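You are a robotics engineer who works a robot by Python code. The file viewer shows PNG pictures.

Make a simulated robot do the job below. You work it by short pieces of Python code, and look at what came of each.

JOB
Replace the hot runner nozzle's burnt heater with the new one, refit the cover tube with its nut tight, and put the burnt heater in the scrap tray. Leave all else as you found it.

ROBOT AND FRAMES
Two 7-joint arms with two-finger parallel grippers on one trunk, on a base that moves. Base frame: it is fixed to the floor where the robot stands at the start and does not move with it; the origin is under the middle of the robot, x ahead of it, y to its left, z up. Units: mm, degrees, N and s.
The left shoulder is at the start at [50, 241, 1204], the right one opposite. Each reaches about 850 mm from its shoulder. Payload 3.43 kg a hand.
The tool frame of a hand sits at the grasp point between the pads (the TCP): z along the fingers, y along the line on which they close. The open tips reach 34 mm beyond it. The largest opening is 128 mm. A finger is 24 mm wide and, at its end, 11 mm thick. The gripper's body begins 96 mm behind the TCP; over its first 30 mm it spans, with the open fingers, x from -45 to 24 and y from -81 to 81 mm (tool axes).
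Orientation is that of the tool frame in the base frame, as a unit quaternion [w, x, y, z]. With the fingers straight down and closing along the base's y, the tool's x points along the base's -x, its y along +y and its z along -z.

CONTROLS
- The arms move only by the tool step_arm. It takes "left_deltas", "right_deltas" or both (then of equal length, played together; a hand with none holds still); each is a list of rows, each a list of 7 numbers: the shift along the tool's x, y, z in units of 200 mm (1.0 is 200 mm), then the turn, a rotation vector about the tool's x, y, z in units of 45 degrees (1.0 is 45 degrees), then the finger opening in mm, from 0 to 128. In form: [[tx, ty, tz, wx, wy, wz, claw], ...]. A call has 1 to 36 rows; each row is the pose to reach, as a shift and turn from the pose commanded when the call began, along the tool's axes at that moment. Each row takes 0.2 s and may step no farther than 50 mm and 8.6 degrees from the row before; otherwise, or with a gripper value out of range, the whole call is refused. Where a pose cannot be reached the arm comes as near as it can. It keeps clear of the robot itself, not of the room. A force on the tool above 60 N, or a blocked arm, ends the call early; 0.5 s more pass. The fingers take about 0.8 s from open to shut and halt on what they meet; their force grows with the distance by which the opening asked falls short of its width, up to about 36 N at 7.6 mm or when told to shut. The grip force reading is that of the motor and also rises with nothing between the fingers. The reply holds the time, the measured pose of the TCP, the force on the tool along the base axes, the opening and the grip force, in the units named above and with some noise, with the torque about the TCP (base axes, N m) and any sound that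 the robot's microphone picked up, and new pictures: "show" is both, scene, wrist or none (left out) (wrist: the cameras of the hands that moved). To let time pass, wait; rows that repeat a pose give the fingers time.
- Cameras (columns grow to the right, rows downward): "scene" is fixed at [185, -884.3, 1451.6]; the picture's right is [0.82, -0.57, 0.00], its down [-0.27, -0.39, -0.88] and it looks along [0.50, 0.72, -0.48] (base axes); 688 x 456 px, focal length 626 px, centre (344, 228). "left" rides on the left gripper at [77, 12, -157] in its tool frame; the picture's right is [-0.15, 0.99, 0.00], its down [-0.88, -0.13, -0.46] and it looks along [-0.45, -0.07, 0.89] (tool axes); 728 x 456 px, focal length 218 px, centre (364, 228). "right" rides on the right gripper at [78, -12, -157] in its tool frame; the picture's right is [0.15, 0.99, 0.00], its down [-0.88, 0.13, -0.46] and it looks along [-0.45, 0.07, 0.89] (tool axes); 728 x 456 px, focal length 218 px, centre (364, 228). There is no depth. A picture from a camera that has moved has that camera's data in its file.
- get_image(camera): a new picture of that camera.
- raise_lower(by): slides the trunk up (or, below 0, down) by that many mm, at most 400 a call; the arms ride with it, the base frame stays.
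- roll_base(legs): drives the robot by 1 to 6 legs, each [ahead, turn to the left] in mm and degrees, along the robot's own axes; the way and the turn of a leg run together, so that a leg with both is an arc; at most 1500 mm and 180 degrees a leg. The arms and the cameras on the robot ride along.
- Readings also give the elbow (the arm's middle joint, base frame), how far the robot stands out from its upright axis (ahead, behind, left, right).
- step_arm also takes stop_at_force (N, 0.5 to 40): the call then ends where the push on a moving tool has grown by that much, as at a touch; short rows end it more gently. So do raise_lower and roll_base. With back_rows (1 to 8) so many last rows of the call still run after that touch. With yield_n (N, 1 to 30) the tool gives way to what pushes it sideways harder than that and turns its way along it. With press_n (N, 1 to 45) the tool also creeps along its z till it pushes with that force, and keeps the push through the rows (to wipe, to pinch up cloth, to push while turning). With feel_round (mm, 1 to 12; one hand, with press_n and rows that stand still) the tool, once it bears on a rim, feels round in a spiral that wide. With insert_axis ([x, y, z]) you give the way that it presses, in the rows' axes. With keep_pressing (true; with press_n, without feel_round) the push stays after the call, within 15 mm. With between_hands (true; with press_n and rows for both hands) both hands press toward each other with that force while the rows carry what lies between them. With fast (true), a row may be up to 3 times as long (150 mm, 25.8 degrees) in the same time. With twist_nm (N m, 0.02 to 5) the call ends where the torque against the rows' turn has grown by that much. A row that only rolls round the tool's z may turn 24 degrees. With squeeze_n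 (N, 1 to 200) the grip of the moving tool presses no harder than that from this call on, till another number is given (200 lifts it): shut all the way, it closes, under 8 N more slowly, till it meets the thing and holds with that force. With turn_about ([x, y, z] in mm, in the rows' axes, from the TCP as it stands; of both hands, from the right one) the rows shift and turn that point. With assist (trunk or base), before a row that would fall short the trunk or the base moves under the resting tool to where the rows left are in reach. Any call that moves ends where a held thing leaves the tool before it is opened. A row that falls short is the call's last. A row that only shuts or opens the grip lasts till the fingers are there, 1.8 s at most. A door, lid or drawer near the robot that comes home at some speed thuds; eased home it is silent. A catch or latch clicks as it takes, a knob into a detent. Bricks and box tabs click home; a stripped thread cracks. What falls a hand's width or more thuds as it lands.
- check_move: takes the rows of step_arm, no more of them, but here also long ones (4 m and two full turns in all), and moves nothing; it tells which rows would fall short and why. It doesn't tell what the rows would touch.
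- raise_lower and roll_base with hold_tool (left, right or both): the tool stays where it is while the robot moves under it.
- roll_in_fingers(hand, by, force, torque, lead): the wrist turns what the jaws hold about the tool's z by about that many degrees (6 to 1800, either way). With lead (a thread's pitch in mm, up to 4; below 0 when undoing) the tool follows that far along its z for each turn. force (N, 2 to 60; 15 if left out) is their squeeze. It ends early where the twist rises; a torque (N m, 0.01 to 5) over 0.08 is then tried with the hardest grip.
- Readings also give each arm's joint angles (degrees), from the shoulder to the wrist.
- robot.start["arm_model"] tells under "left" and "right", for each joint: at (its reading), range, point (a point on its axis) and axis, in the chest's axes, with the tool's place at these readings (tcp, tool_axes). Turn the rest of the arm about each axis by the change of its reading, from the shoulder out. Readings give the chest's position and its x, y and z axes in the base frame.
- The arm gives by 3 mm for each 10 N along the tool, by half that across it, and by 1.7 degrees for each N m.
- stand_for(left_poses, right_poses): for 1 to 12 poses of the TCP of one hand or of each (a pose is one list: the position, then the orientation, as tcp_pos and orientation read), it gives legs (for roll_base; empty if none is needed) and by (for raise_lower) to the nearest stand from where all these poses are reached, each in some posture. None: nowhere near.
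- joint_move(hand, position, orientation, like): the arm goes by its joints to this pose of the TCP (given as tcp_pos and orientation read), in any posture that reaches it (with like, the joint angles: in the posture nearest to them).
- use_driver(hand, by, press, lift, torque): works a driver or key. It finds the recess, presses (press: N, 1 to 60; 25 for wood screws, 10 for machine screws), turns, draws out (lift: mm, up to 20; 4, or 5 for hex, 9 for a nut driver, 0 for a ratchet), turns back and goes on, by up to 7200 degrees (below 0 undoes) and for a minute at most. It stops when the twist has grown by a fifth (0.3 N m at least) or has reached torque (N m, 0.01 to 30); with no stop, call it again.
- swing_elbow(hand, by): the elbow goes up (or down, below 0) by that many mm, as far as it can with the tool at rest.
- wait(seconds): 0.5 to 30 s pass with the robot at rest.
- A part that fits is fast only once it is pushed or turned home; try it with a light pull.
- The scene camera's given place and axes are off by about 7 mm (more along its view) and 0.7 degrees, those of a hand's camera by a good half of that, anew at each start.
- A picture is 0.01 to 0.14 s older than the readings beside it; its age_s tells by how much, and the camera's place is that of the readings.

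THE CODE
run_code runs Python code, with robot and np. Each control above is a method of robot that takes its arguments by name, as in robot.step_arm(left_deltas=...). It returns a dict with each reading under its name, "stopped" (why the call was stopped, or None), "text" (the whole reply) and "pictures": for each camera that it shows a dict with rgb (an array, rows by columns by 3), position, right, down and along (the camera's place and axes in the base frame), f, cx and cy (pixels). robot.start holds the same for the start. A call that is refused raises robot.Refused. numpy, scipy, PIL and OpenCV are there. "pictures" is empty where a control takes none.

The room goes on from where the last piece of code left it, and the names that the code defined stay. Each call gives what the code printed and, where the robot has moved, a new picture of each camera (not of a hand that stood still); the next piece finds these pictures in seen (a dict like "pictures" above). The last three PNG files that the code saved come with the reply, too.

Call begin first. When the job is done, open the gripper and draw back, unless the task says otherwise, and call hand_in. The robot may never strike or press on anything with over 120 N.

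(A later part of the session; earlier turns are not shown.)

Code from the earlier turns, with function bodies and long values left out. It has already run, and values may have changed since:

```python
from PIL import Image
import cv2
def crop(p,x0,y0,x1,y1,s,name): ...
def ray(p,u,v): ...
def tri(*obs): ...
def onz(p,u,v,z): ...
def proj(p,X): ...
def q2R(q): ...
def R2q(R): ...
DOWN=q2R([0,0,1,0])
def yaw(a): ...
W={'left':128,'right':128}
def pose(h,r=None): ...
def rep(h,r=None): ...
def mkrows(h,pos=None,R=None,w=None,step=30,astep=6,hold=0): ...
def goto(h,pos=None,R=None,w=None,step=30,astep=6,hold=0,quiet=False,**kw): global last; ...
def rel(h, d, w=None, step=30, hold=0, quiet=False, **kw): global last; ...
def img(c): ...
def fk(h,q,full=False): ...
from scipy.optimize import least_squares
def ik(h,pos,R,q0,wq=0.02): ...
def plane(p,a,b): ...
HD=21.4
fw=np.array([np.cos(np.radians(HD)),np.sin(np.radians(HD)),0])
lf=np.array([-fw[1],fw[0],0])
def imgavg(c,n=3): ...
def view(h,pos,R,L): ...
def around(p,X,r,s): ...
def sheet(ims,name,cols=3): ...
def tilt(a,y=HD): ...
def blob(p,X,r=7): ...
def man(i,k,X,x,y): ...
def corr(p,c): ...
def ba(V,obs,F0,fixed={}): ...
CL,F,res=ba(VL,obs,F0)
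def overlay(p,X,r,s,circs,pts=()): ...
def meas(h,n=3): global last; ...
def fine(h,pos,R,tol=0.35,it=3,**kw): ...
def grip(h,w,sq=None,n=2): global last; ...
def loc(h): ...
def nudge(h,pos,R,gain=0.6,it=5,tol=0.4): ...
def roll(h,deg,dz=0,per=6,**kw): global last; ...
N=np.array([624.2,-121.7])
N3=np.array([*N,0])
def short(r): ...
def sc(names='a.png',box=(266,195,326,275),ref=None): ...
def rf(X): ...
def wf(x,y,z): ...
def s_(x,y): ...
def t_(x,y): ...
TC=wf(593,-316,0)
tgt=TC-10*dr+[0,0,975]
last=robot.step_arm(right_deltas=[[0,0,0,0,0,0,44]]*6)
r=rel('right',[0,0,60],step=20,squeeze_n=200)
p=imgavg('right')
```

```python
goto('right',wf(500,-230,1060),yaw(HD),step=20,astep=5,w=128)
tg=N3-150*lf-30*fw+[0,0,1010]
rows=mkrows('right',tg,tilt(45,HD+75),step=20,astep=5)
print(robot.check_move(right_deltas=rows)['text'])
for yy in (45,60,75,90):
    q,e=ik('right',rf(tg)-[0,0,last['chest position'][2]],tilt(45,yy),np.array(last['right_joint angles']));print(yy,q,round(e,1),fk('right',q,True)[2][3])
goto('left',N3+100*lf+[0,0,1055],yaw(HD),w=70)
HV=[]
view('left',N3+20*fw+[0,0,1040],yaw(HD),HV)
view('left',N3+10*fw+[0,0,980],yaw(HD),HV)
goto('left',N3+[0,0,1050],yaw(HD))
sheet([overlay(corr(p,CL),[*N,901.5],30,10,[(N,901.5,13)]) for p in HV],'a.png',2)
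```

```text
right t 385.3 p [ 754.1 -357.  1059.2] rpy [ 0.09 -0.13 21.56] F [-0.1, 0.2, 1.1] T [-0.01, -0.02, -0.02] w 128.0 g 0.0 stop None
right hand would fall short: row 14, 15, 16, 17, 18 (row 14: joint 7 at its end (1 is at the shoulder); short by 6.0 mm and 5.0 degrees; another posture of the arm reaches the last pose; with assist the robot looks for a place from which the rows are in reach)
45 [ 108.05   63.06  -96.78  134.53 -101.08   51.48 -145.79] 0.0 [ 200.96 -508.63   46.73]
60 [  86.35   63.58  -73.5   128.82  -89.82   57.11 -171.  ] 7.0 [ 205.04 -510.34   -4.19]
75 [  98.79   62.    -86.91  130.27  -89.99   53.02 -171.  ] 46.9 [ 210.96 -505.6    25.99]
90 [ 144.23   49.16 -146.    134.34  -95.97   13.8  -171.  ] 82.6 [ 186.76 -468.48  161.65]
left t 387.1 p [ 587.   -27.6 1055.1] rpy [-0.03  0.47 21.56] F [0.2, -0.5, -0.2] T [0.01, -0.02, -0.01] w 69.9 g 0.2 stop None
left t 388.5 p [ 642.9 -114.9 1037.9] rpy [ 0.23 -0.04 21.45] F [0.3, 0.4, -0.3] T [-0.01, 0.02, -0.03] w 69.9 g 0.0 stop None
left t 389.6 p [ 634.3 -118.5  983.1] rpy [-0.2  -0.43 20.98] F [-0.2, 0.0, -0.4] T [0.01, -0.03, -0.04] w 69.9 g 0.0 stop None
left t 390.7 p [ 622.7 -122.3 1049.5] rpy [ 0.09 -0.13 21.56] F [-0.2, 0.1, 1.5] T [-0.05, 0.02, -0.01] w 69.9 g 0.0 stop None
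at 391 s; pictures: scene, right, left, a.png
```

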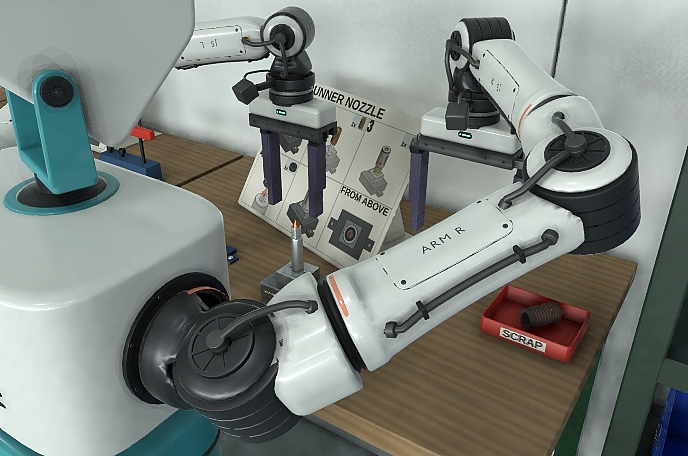

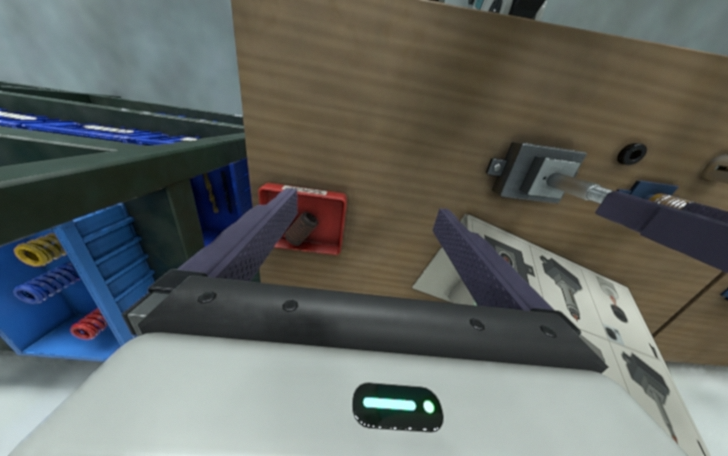

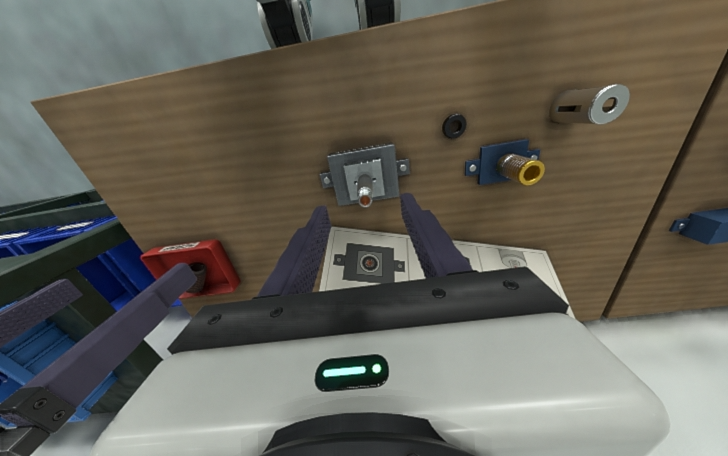

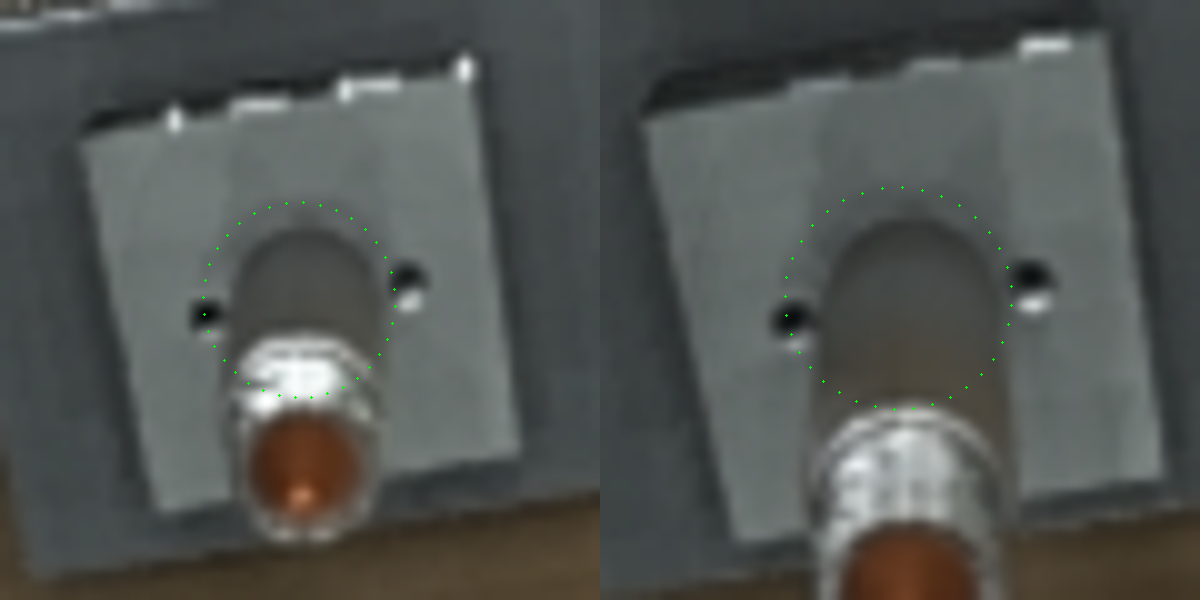

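```python
for p,pts in zip(HV,([(208,321),(408,287)],[(192,326),(432,286)])):
    q=corr(p,CL);o=around(q,[*N,901.5],30,10)[1]
    X=[onz(q,o[0]+x/10,o[1]+y/10,901.5) for x,y in pts];d=X[1]-X[0]
    print(X,np.linalg.norm(d),np.degrees(np.arctan2(d[1],d[0]))-90,(X[0]+X[1])/2)
d=F['hL']-F['hR'];print('stand',np.degrees(np.arctan2(d[1],d[0]))-90)
d=F['nL']-F['nR'];print('fixture',np.degrees(np.arctan2(d[1],d[0]))-90)
def topview(p,c,z,r=30,s=14):
    xs=(np.arange(2*r*s)+.5)/s-r
    A,Bq=np.meshgrid(xs,xs)
    X=np.array([c[0],c[1],z])[None,None]-A[...,None]*lf-Bq[...,None]*fw
    d=X-p['position'];zz=d@p['along']
    u=p['cx']+p['f']*(d@p['right'])/zz-.5;v=p['cy']+p['f']*(d@p['down'])/zz-.5
    return Image.fromarray(cv2.remap(p['rgb'],u.astype('f4'),v.astype('f4'),cv2.INTER_CUBIC))
sheet([topview(corr(p,CL),N,901.5,22,14) for p in HV],'a.png',2)
H=np.array([561.0,90.0]);H3=np.array([*H,0])
goto('left',[*H,1040],yaw(HD),w=56)
goto('left',[*H,975],yaw(HD),hold=1)
nudge('left',[*H,970],yaw(HD),tol=1.2,gain=0.5,it=3)
p=corr(imgavg('left'),CL);NH0=p
overlay(p,[*H,910],35,10,[(H,922,16),(H,922,10)]).save('b.png')
```

```text
[array([ 629.35, -133.25,  901.5 ]), array([ 618.99, -107.82,  901.5 ])] 27.45707710204482 22.17833729965004 [ 624.17 -120.54  901.5 ]
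[array([ 629.69, -133.06,  901.5 ]), array([ 619.24, -107.15,  901.5 ])] 27.94404229646174 21.971948191386588 [ 624.46 -120.11  901.5 ]
stand 22.048854880763116
fixture 22.123659488155795
left t 392.7 p [ 562.5   88.7 1041. ] rpy [-0.25 -0.07 21.32] F [0.1, 0.2, 0.1] T [-0.01, 0.01, 0.01] w 55.8 g 0.0 stop None
left t 393.8 p [560.7  89.  974.8] rpy [ 0.4   0.27 21.45] F [0.6, 0.2, 0.6] T [0.0, 0.01, 0.0] w 55.8 g 0.1 stop None
   err [ 1.  -0.3 -0.3] [-0.09 -0.13  0.16]
left t 394.7 p [560.   90.3 970.3] rpy [-0.09  0.13 21.56] F [0.1, 0.5, 0.3] T [0.01, 0.01, -0.01] w 55.8 g 0.0 stop None
at 395 s; pictures: scene, left, a.png, b.png
```

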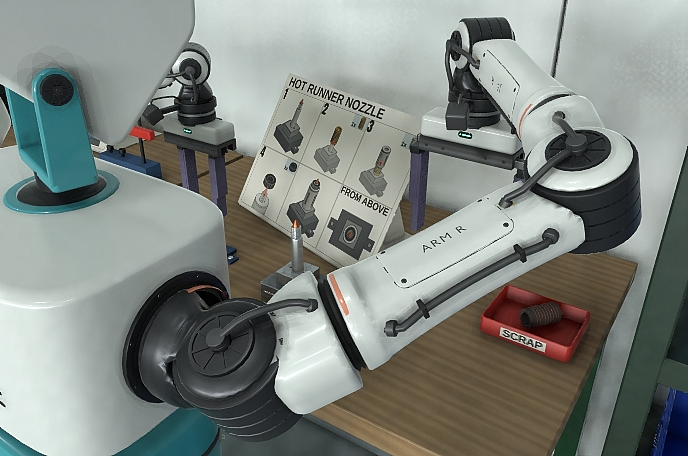

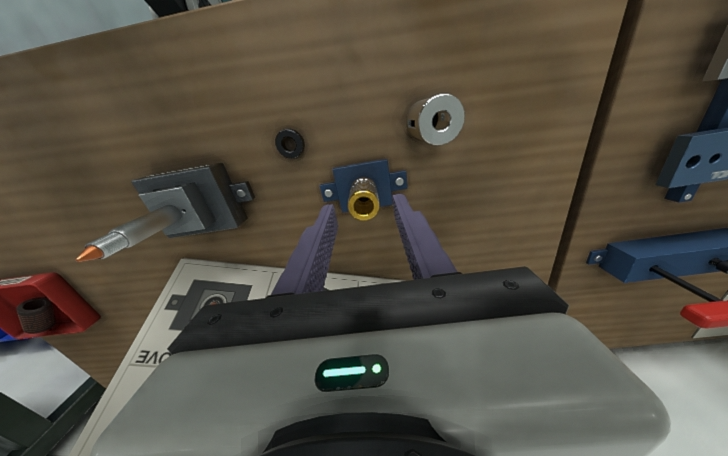

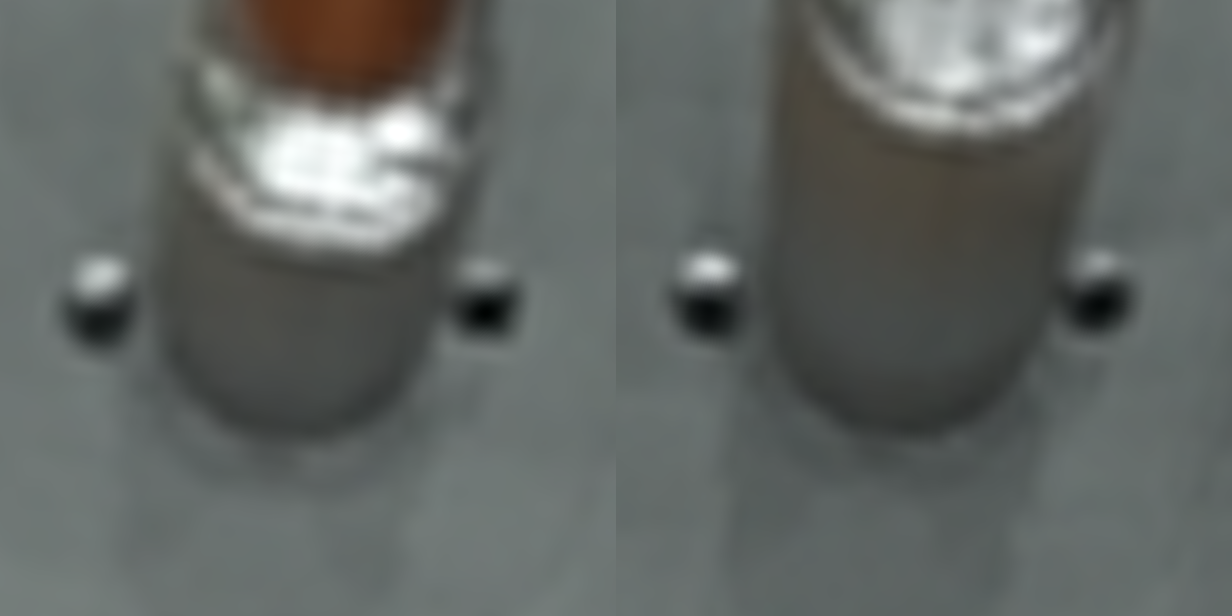

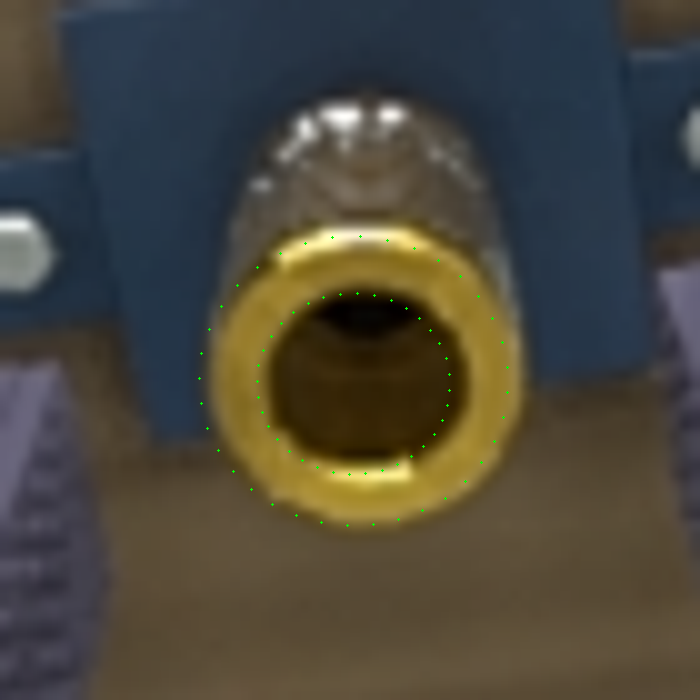

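```python
HD2=22.1
r=rel('left',[0,0,-39],step=4,stop_at_force=5)
nudge('left',[560.7,90,930],yaw(HD2),tol=0.9,gain=0.4,it=5)
grip('left',0,25,n=3);loc('left')
NH1=corr(imgavg('left'),CL);NH1['pose']=pose('left')
r=rel('left',[0,0,15],step=1.5,stop_at_force=10)
if not r['stopped']: r=rel('left',[0,0,45],step=3,stop_at_force=10)
meas('left');rep('left')
NH2=corr(imgavg('left'),CL);NH2['pose']=pose('left')
sheet([around(q,q['pose'][0]-[0,0,30],40,7)[0] for q in (NH1,NH2)],'a.png',2)
```

```text
left t 397.4 p [560.6  91.7 931.9] rpy [-0.09  0.13 21.56] F [-0.2, 0.0, 0.1] T [-0.03, 0.01, 0.01] w 55.8 g 0.2 stop None
   err [ 0.9 -1.1 -0.2] [-0.09 -0.13 -0.54]
   err [ 0.9 -1.1 -0.2] [ 0.13 -0.09 -0.09]
   err [ 0.1 -0.9 -1.2] [ 0.13 -0.09 -0.09]
   err [ 0.2 -2.2  0.4] [ 0.13 -0.09 -0.09]
   err [ 0.3 -0.4  0.5] [ 0.13 -0.09 -0.09]
left t 402.5 p [560.4  90.4 929.5] rpy [ 0.13  0.09 22.01] F [-0.6, -0.1, -0.1] T [0.01, 0.01, 0.05] w 55.8 g 0.1 stop None
left t 405.7 p [561.7  89.4 929.1] rpy [ 0.    0.   22.01] F [-0.2, 0.15, 0.45] T [-0.01, -0.01, -0.03] w 31.7 g 21.5 stop None
   tool F [ 0.13  0.21 -0.45] T [ 0.01 -0.01  0.03]
left t 408.1 p [560.7  90.5 944.9] rpy [ 0.    0.   22.01] F [-0.8, 0.5, -2.3] T [0.01, -0.02, 0.01] w 31.7 g 20.8 stop None
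left t 411.7 p [560.9  90.3 990.4] rpy [ 0.    0.   22.01] F [0.0, 0.1, -2.4] T [0.0, 0.0, -0.04] w 31.7 g 22.2 stop None
left t 413.2 p [560.83  90.37 990.23] rpy [ 0.13  0.09 22.01] F [-0.3, 0.0, -2.6] T [-0.01, -0.02, -0.03] w 31.7 g 21.5 stop None
at 413 s; pictures: scene, left, a.png
```

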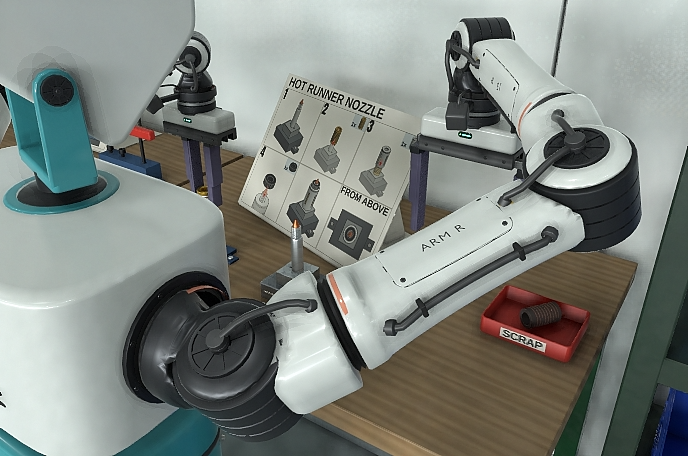

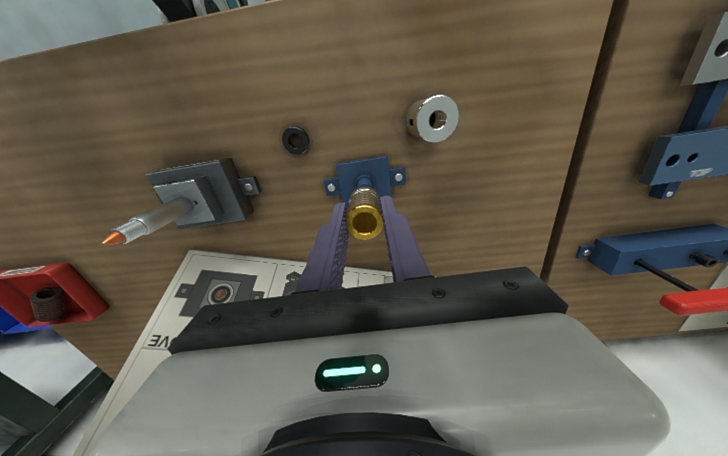

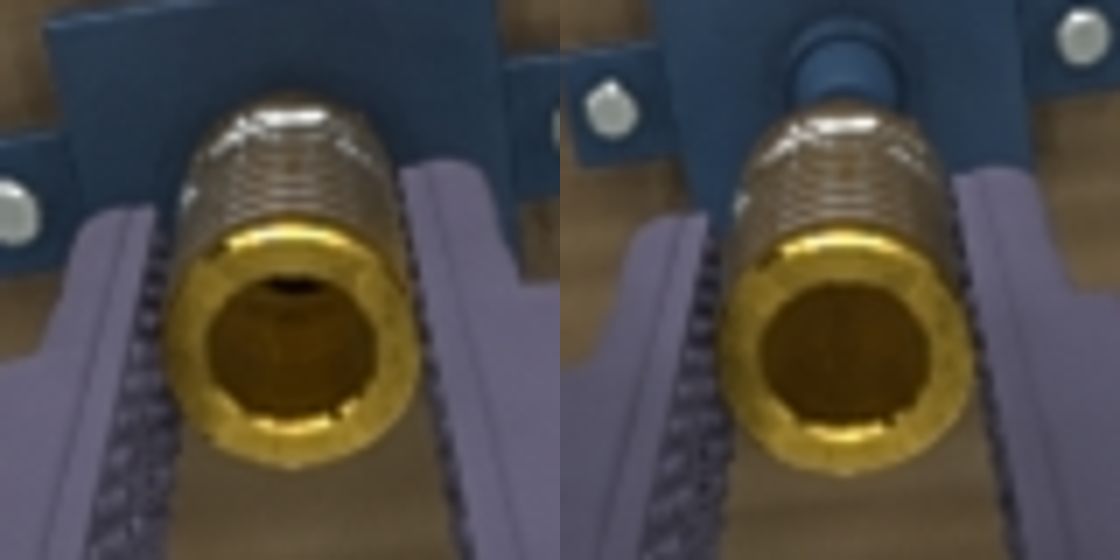

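```python
rel('left',[0,0,95],step=25)
goto('right',wf(470,-200,1010),tilt(45,HD+25),step=20,astep=5)
print(last['right_joint angles'],rf(last['right_elbow']));short(last)
goto('left',wf(430,10,1085),yaw(HD2),step=25,hold=2)
meas('left');hp=pose('left')[0]
q=imgavg('right',5);s=imgavg('scene',5)
sheet([around(q,hp-[0,0,60],35,9)[0],around(s,hp-[0,0,60],21,15)[0]],'a.png',2)
```

```text
left t 414.5 p [ 560.3   91.7 1083.4] rpy [ 0.13  0.09 22.01] F [0.2, -1.1, -0.9] T [0.0, 0.01, -0.01] w 31.7 g 21.2 stop None
right t 417.1 p [ 714.5 -342.1 1010.6] rpy [  0.07 -45.11  46.55] F [-0.5, -0.3, 0.0] T [0.01, -0.03, 0.01] w 128.0 g 0.1 stop None
[111.8, 70.9, -100.9, 134.0, -108.8, 57.5, -134.0] [ 161.42 -528.43 1161.1 ]
right joints allow a turn about the tool's z of: [310.0, -40.0]
left t 419.9 p [ 602.6 -161.4 1086.9] rpy [-0.29 -0.29 22.15] F [0.2, 0.3, -1.7] T [0.02, 0.01, -0.01] w 31.7 g 21.4 stop None
at 421 s; pictures: scene, right, left, a.png
```

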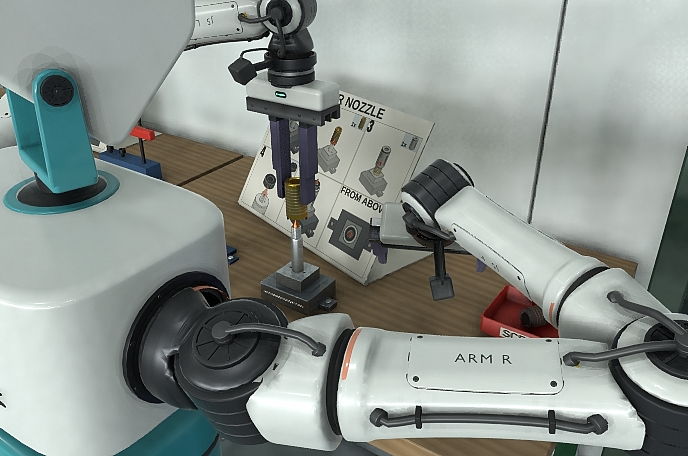

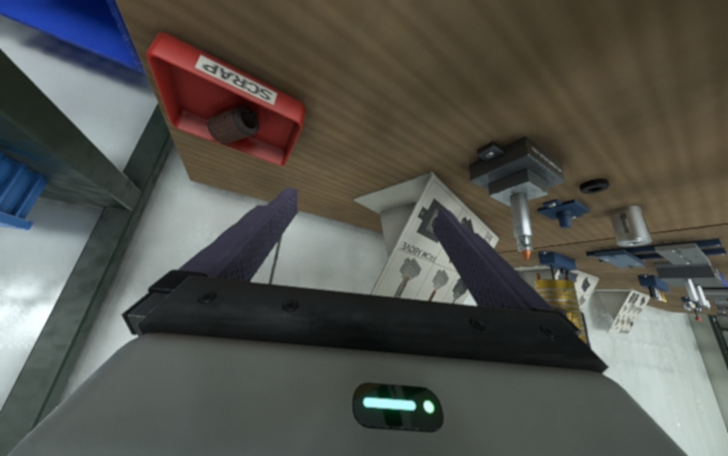

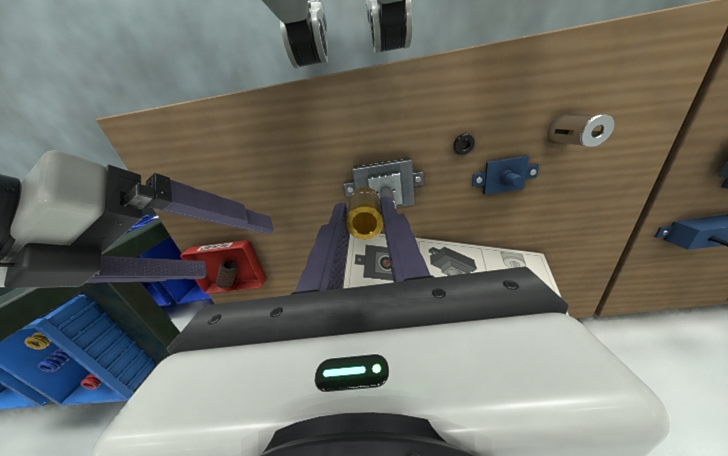

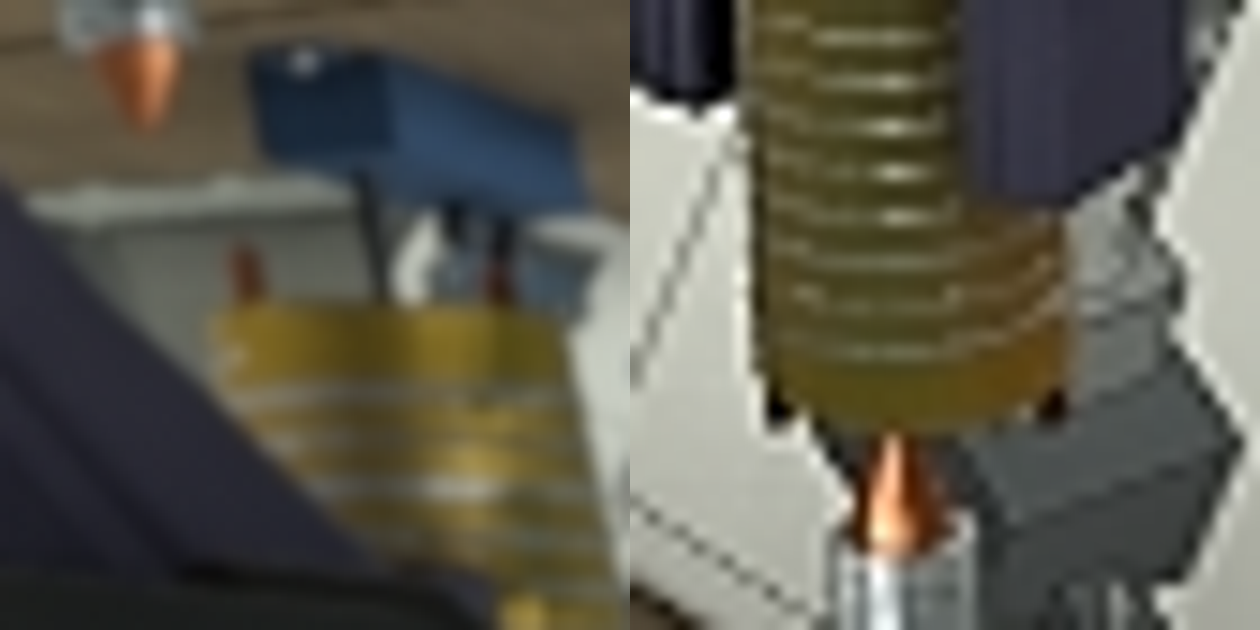

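```python
def az(p,u,v):
    o,d=ray(p,u,v);return np.degrees(np.arctan2(d[1],d[0]))
o=around(q,hp-[0,0,60],35,9)[1]
a1,a2,e1,e2=[az(q,o[0]+x/9,o[1]+y/9) for x,y in((247,280),(495,285),(215,330),(568,335))]
D=np.linalg.norm((hp-q['position'])[:2]);print(a1,a2,e1,e2,D,np.radians(a2-a1)*D,np.radians(e2-e1)*D)
PV=[]
goto('left',wf(435,0,1075),yaw(HD2),hold=1)
for a in (0,-20,-40,40):
    goto('left',wf(435,0,1075),yaw(HD2+a),hold=2,quiet=True);meas('left',1);rep('left')
    q=imgavg('right',5);s=imgavg('scene',5);PV.append((pose('left'),q,s))
sheet([around(q,ps[0]-[0,0,62],30,10)[0] for ps,q,s in PV],'a.png',2)
sheet([around(s,ps[0]-[0,0,62],20,15)[0] for ps,q,s in PV],'b.png',2)
```

```text
90.15184244390038 94.31359226257341 89.44853375167385 95.29993299524936 307.64738727965823 22.34634852876043 31.418853264840283
left t 422.1 p [ 609.6 -166.8 1076.6] rpy [ 0.11 -0.02 22.49] F [-0.3, 0.7, -1.4] T [0.0, -0.01, 0.01] w 31.7 g 21.3 stop None
left t 423.2 p [ 610.3 -167.5 1074.3] rpy [ 0.02  0.11 21.79] F [0.3, 0.5, -1.6] T [0.0, -0.02, -0.02] w 31.7 g 22.2 stop None
left t 425.0 p [ 610.3 -166.5 1073.7] rpy [0.   0.11 2.29] F [-0.1, 0.1, -2.0] T [-0.02, -0.02, -0.07] w 31.7 g 21.4 stop None
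left t 426.8 p [ 609.7 -166.5 1075.3] rpy [ -0.13   0.1  -17.83] F [0.3, -1.0, -1.3] T [0.02, -0.01, -0.01] w 31.7 g 22.1 stop None
left t 430.6 p [ 608.8 -166.8 1076.4] rpy [-0.27 -0.24 61.75] F [-1.1, -0.1, -2.5] T [0.01, -0.01, -0.02] w 31.7 g 21.3 stop None
at 431 s; pictures: scene, left, a.png, b.png
```

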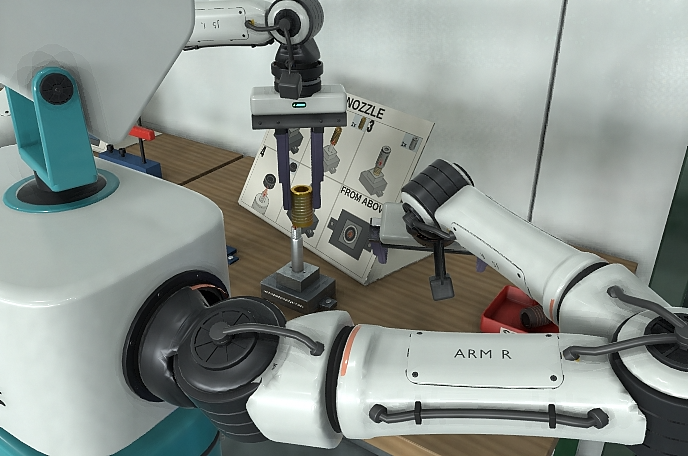

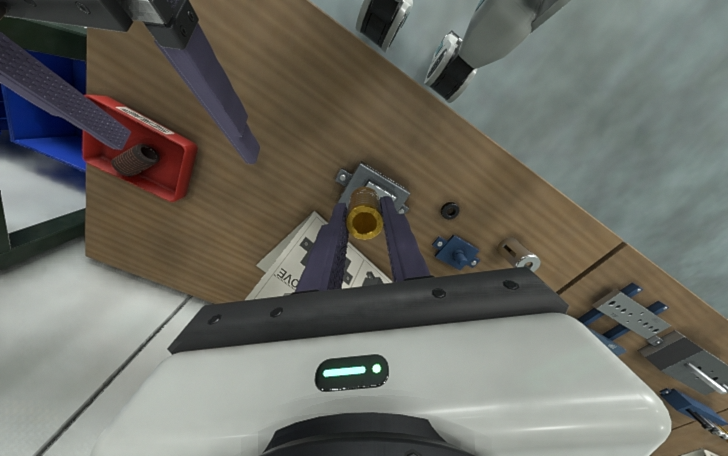

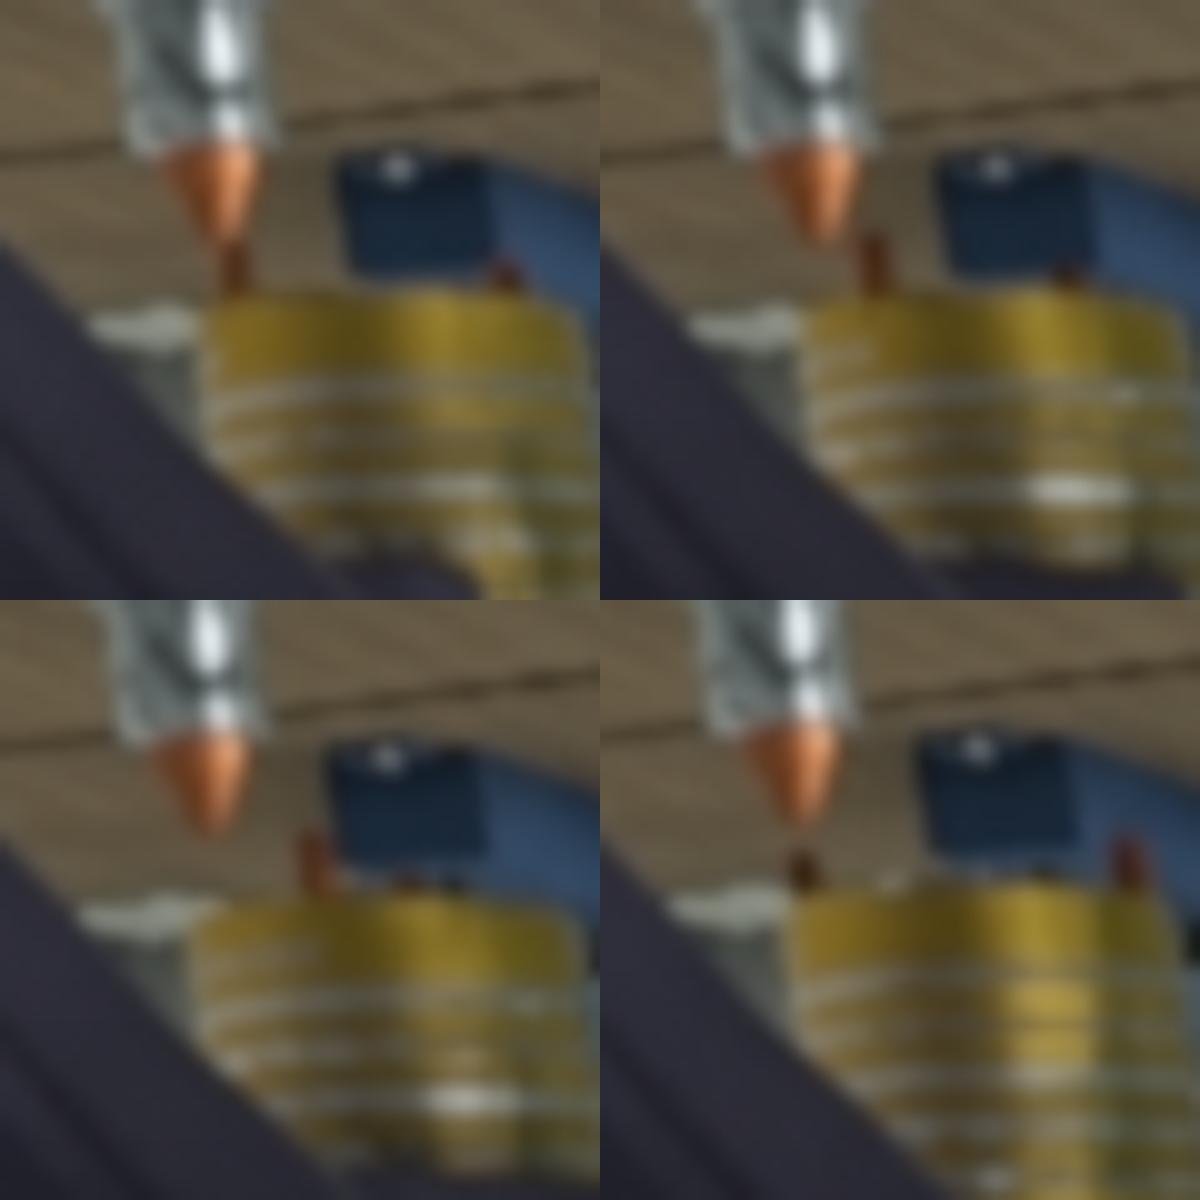

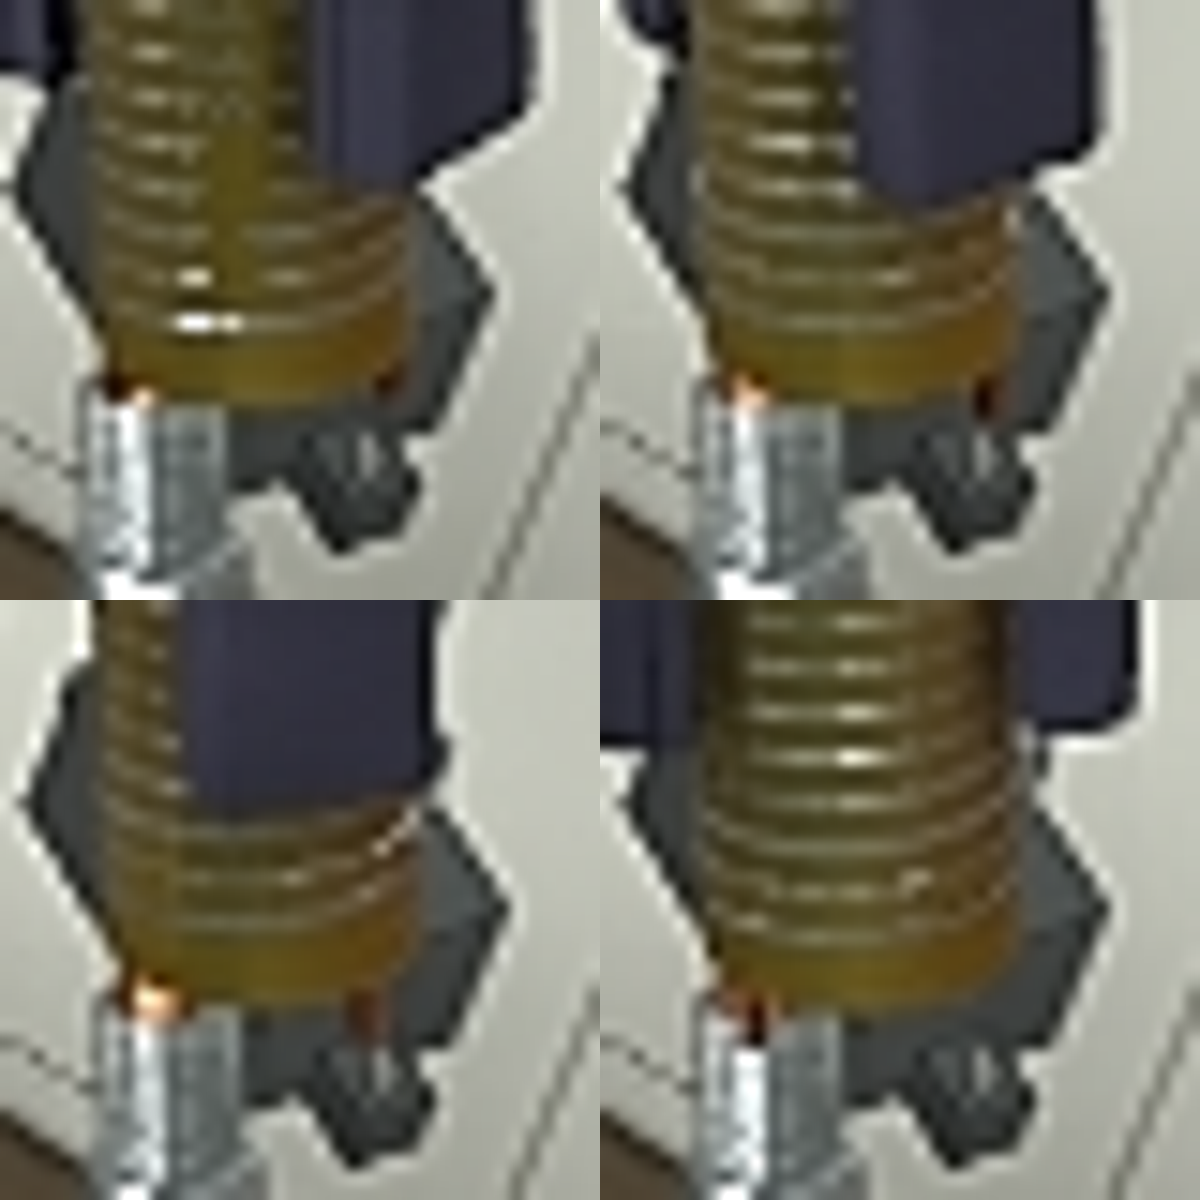

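```python
picks=[((236,275),(508,278)),((275,272),(468,275)),((318,275),(408,280)),((204,272),(532,272))]
data=[]
for (ps,q,s),pk in zip(PV,picks):
    o=around(q,ps[0]-[0,0,62],30,10)[1]
    a1,a2=[az(q,o[0]+x/10,o[1]+y/10) for x,y in pk]
    D=np.linalg.norm((ps[0]-q['position'])[:2]);yw=(ps[1]*DOWN.inv()).as_euler('xyz',degrees=True)[2]
    data.append((yw,(a1+a2)/2,np.radians(a2-a1)*D));print(data[-1])
d=np.array(data)
s_fit=least_squares(lambda x:x[0]*np.sin(np.radians(d[:,0]+x[1]-d[:,1]))-d[:,2],[28,120])
print(s_fit.x,s_fit.fun)
YH=112.1-s_fit.x[1];print('hand yaw for pins on holes',YH)
```

```text
(np.float64(21.788387239745813), np.float64(91.01495259138414), np.float64(22.845034694557544))
(np.float64(2.291527966351305), np.float64(91.05153491919496), np.float64(16.25506807066573))
(np.float64(-17.83218254439536), np.float64(91.06713813594122), np.float64(7.519072842311893))
(np.float64(61.751150228055636), np.float64(91.20275895171733), np.float64(27.436537590770335))
[ 27.61 124.82] [-0.07 -0.01  0.05  0.05]
hand yaw for pins on holes -12.716617606255582
at 431 s; pictures: none, as the robot has not moved
```

```python
o=around(NH2,NH2['pose'][0]-[0,0,30],40,7)[1]
X=onz(NH2,o[0]+287/7,o[1]+354/7,NH2['pose'][0][2]-7.1);print('heater top in tool',NH2['pose'][1].inv().apply(X-NH2['pose'][0]))
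goto('left',[*N,1082],yaw(YH),hold=1)
nudge('left',[*N,1075],yaw(YH),tol=0.7,gain=0.5,it=5)
r=rel('left',[0,0,-40],step=2,stop_at_force=4)
meas('left');rep('left')
q=imgavg('right',3);s=imgavg('scene',3)
sheet([around(q,[*N,975],35,9)[0],around(s,[*N,975],21,15)[0]],'a.png',2)
```

```text
heater top in tool [-0.77  0.49  7.1 ]
left t 433.6 p [ 625.2 -119.9 1081.3] rpy [ -0.23  -0.03 -12.63] F [-0.5, -0.3, -1.9] T [-0.01, 0.03, 0.0] w 31.7 g 22.3 stop None
   err [ 0.2 -0.9 -3.1] [-0.23  0.03  0.2 ]
   err [ 0.7 -0.6  0.3] [-0.23  0.03  0.2 ]
   err [ 0.7 -0.5  0.2] [-0.23  0.03  0.2 ]
   err [-0.3  2.5 -2.3] [ 0.43 -0.28  0.2 ]
   err [-0.6  0.8  1.4] [ 0.25  0.2  -0.14]
left t 438.9 p [ 624.8 -122.5 1073.6] rpy [  0.25  -0.2  -12.86] F [0.0, -0.2, -1.9] T [-0.02, 0.01, 0.0] w 31.7 g 21.8 stop None
left t 443.4 p [ 624.  -122.8 1036.2] rpy [  0.24  -0.09 -12.86] F [-0.3, -0.1, -2.1] T [-0.03, 0.0, -0.01] w 31.7 g 21.2 stop None
left t 444.9 p [ 624.1  -122.67 1036.7 ] rpy [  0.25  -0.2  -12.86] F [0.17, -0.07, -2.0] T [-0.0, -0.01, 0.0] w 31.7 g 21.5 stop None
at 445 s; pictures: scene, left, a.png
```

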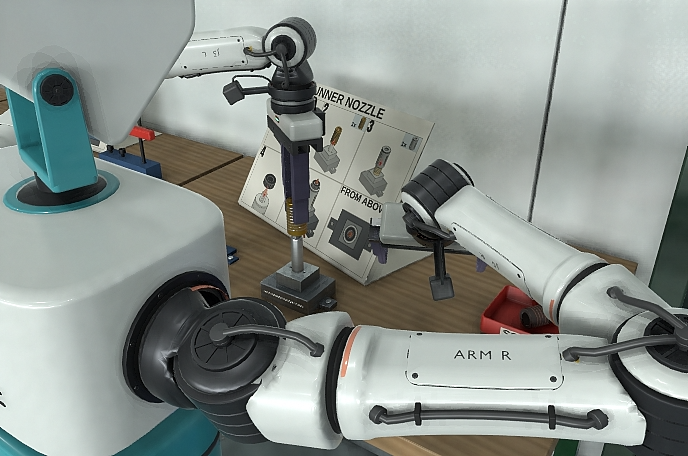

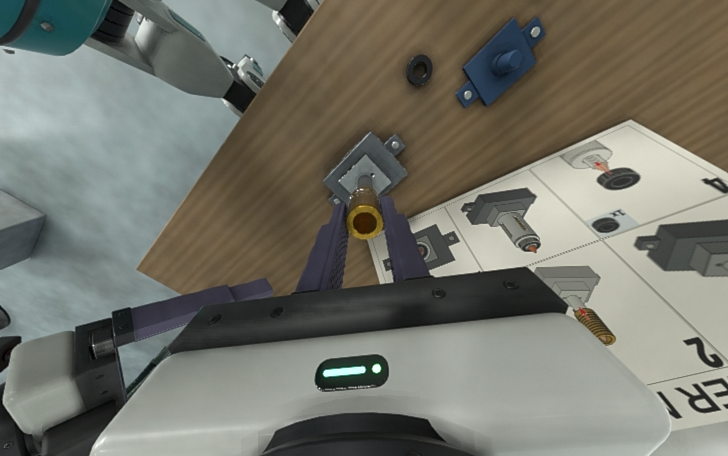

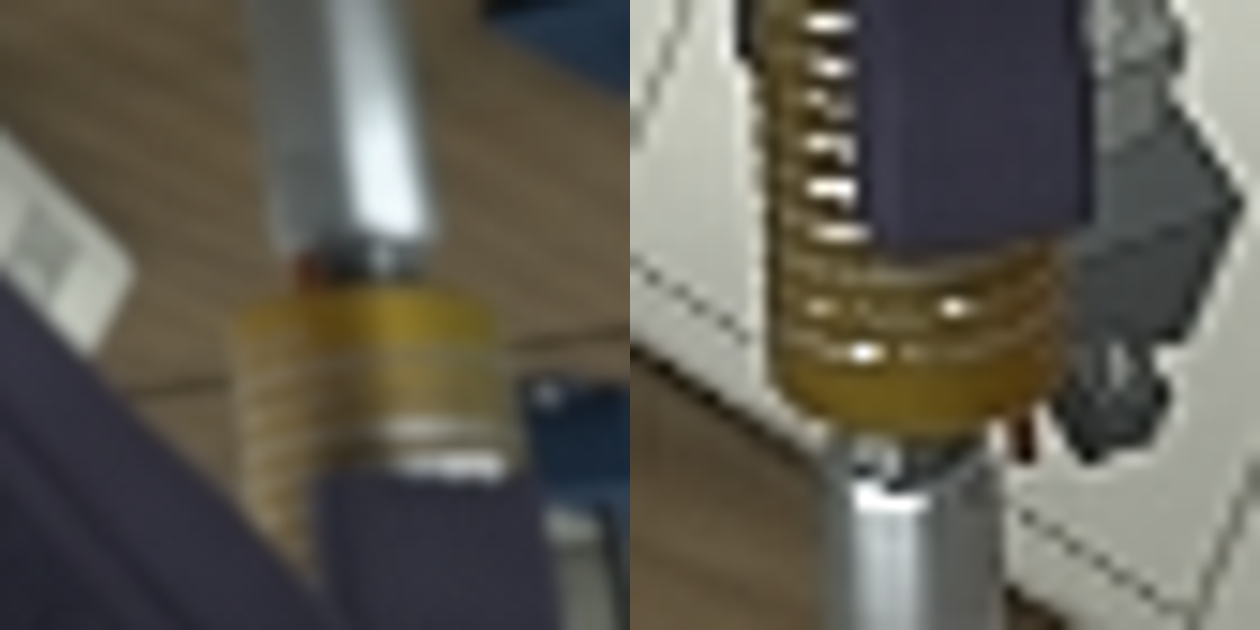

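```python
rel('left',[-0.2,0.8,-2],step=1)
r=rel('left',[0,0,-22],step=1,stop_at_force=5)
meas('left');rep('left')
if not r['stopped']:
    r=rel('left',[0,0,-36],step=2,stop_at_force=6)
    meas('left');rep('left')
q=imgavg('right',3);s=imgavg('scene',3)
sheet([around(q,[*N,925],35,9)[0],around(s,[*N,925],21,15)[0]],'a.png',2)
```

```text
left t 445.8 p [ 623.7 -121.1 1034.6] rpy [  0.25  -0.2  -12.86] F [0.8, 0.2, -2.3] T [0.02, -0.03, 0.0] w 31.7 g 21.6 stop None
left t 450.7 p [ 624.  -121.8 1010.4] rpy [  0.24  -0.09 -12.86] F [-1.0, 0.0, -2.3] T [-0.04, -0.01, -0.01] w 31.7 g 21.8 stop None
left t 452.2 p [ 624.  -121.8 1010.7] rpy [  0.25  -0.2  -12.86] F [-0.37, -0.37, -2.57] T [-0.01, 0.01, 0.0] w 31.7 g 21.6 stop None
left t 456.2 p [ 624.4 -119.9  975.8] rpy [  0.13  -0.1  -12.97] F [0.6, 1.9, -0.9] T [0.05, -0.02, -0.01] w 31.7 g 21.8 stop None
left t 457.7 p [ 624.4  -119.9   975.73] rpy [  0.13  -0.1  -12.97] F [1.3, 2.73, -0.9] T [0.03, -0.01, 0.02] w 31.7 g 21.6 stop None
at 458 s; pictures: scene, left, a.png
```

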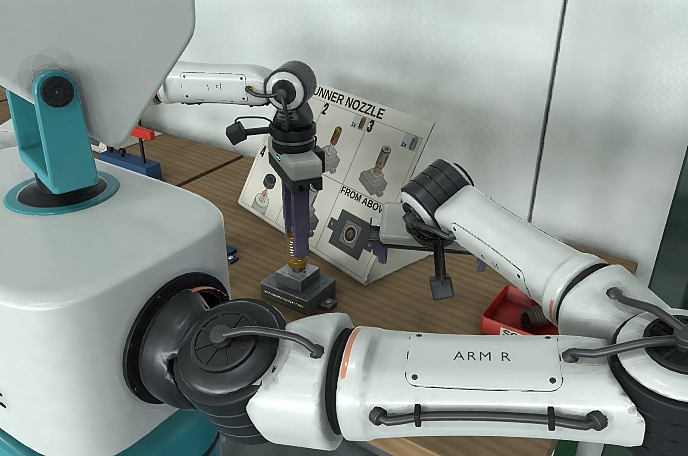

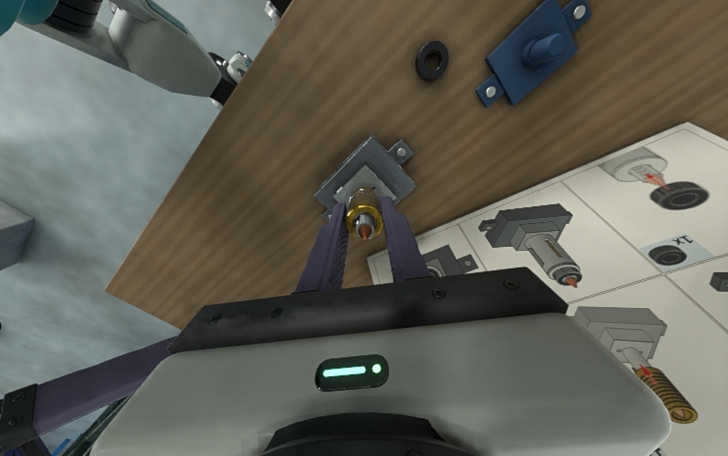

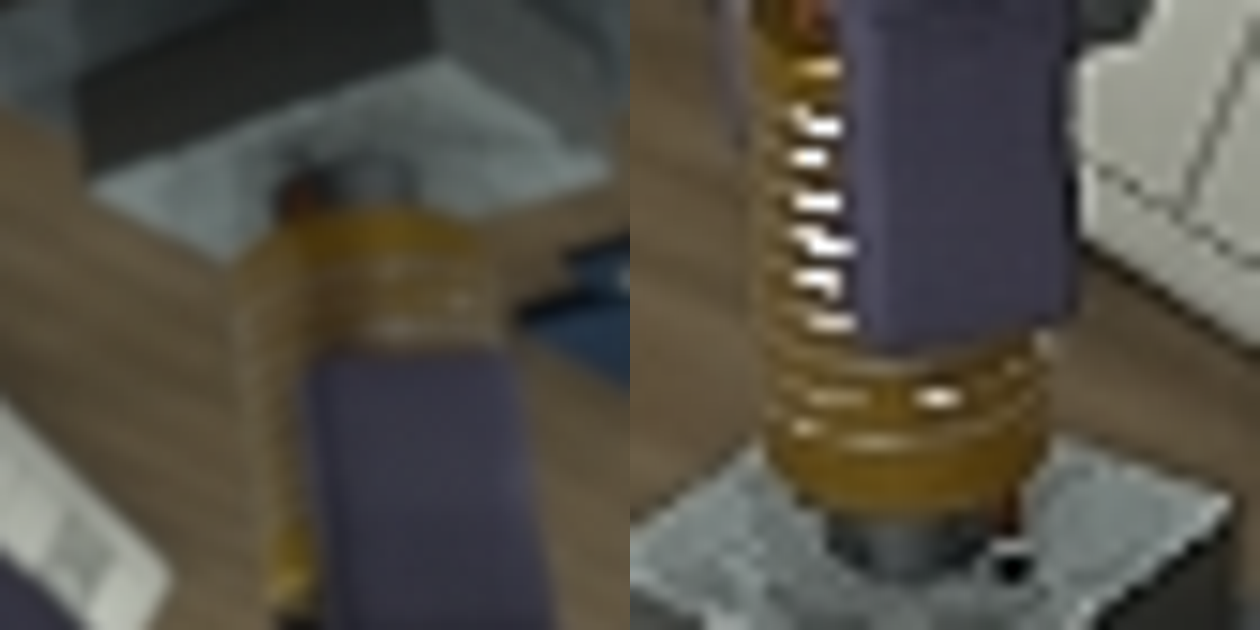

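```python
rel('left',[0.3,0.7,-1],step=1)
r=rel('left',[0,0,-14],step=0.5,stop_at_force=8);short(r)
meas('left');rep('left')
q=imgavg('right',3);s=imgavg('scene',3)
sheet([around(q,[*N,925],35,9)[0],around(s,[*N,925],21,15)[0]],'a.png',2)
```

```text
left t 458.2 p [ 624.6 -121.8  974.1] rpy [  0.     0.   -12.97] F [0.0, 1.6, -1.2] T [0.03, -0.04, -0.01] w 31.7 g 21.8 stop None
left t 464.2 p [ 624.6 -119.9  964. ] rpy [  0.     0.   -12.97] F [1.2, 0.0, 4.1] T [-0.01, 0.09, 0.0] w 31.7 g 20.8 stop None
left joints allow a turn about the tool's z of: [20.0, -340.0]
left t 465.7 p [ 624.6 -119.9  964. ] rpy [  0.     0.   -12.97] F [-0.67, 0.33, 4.7] T [-0.01, 0.11, 0.0] w 31.7 g 21.8 stop None
at 466 s; pictures: scene, left, a.png
```

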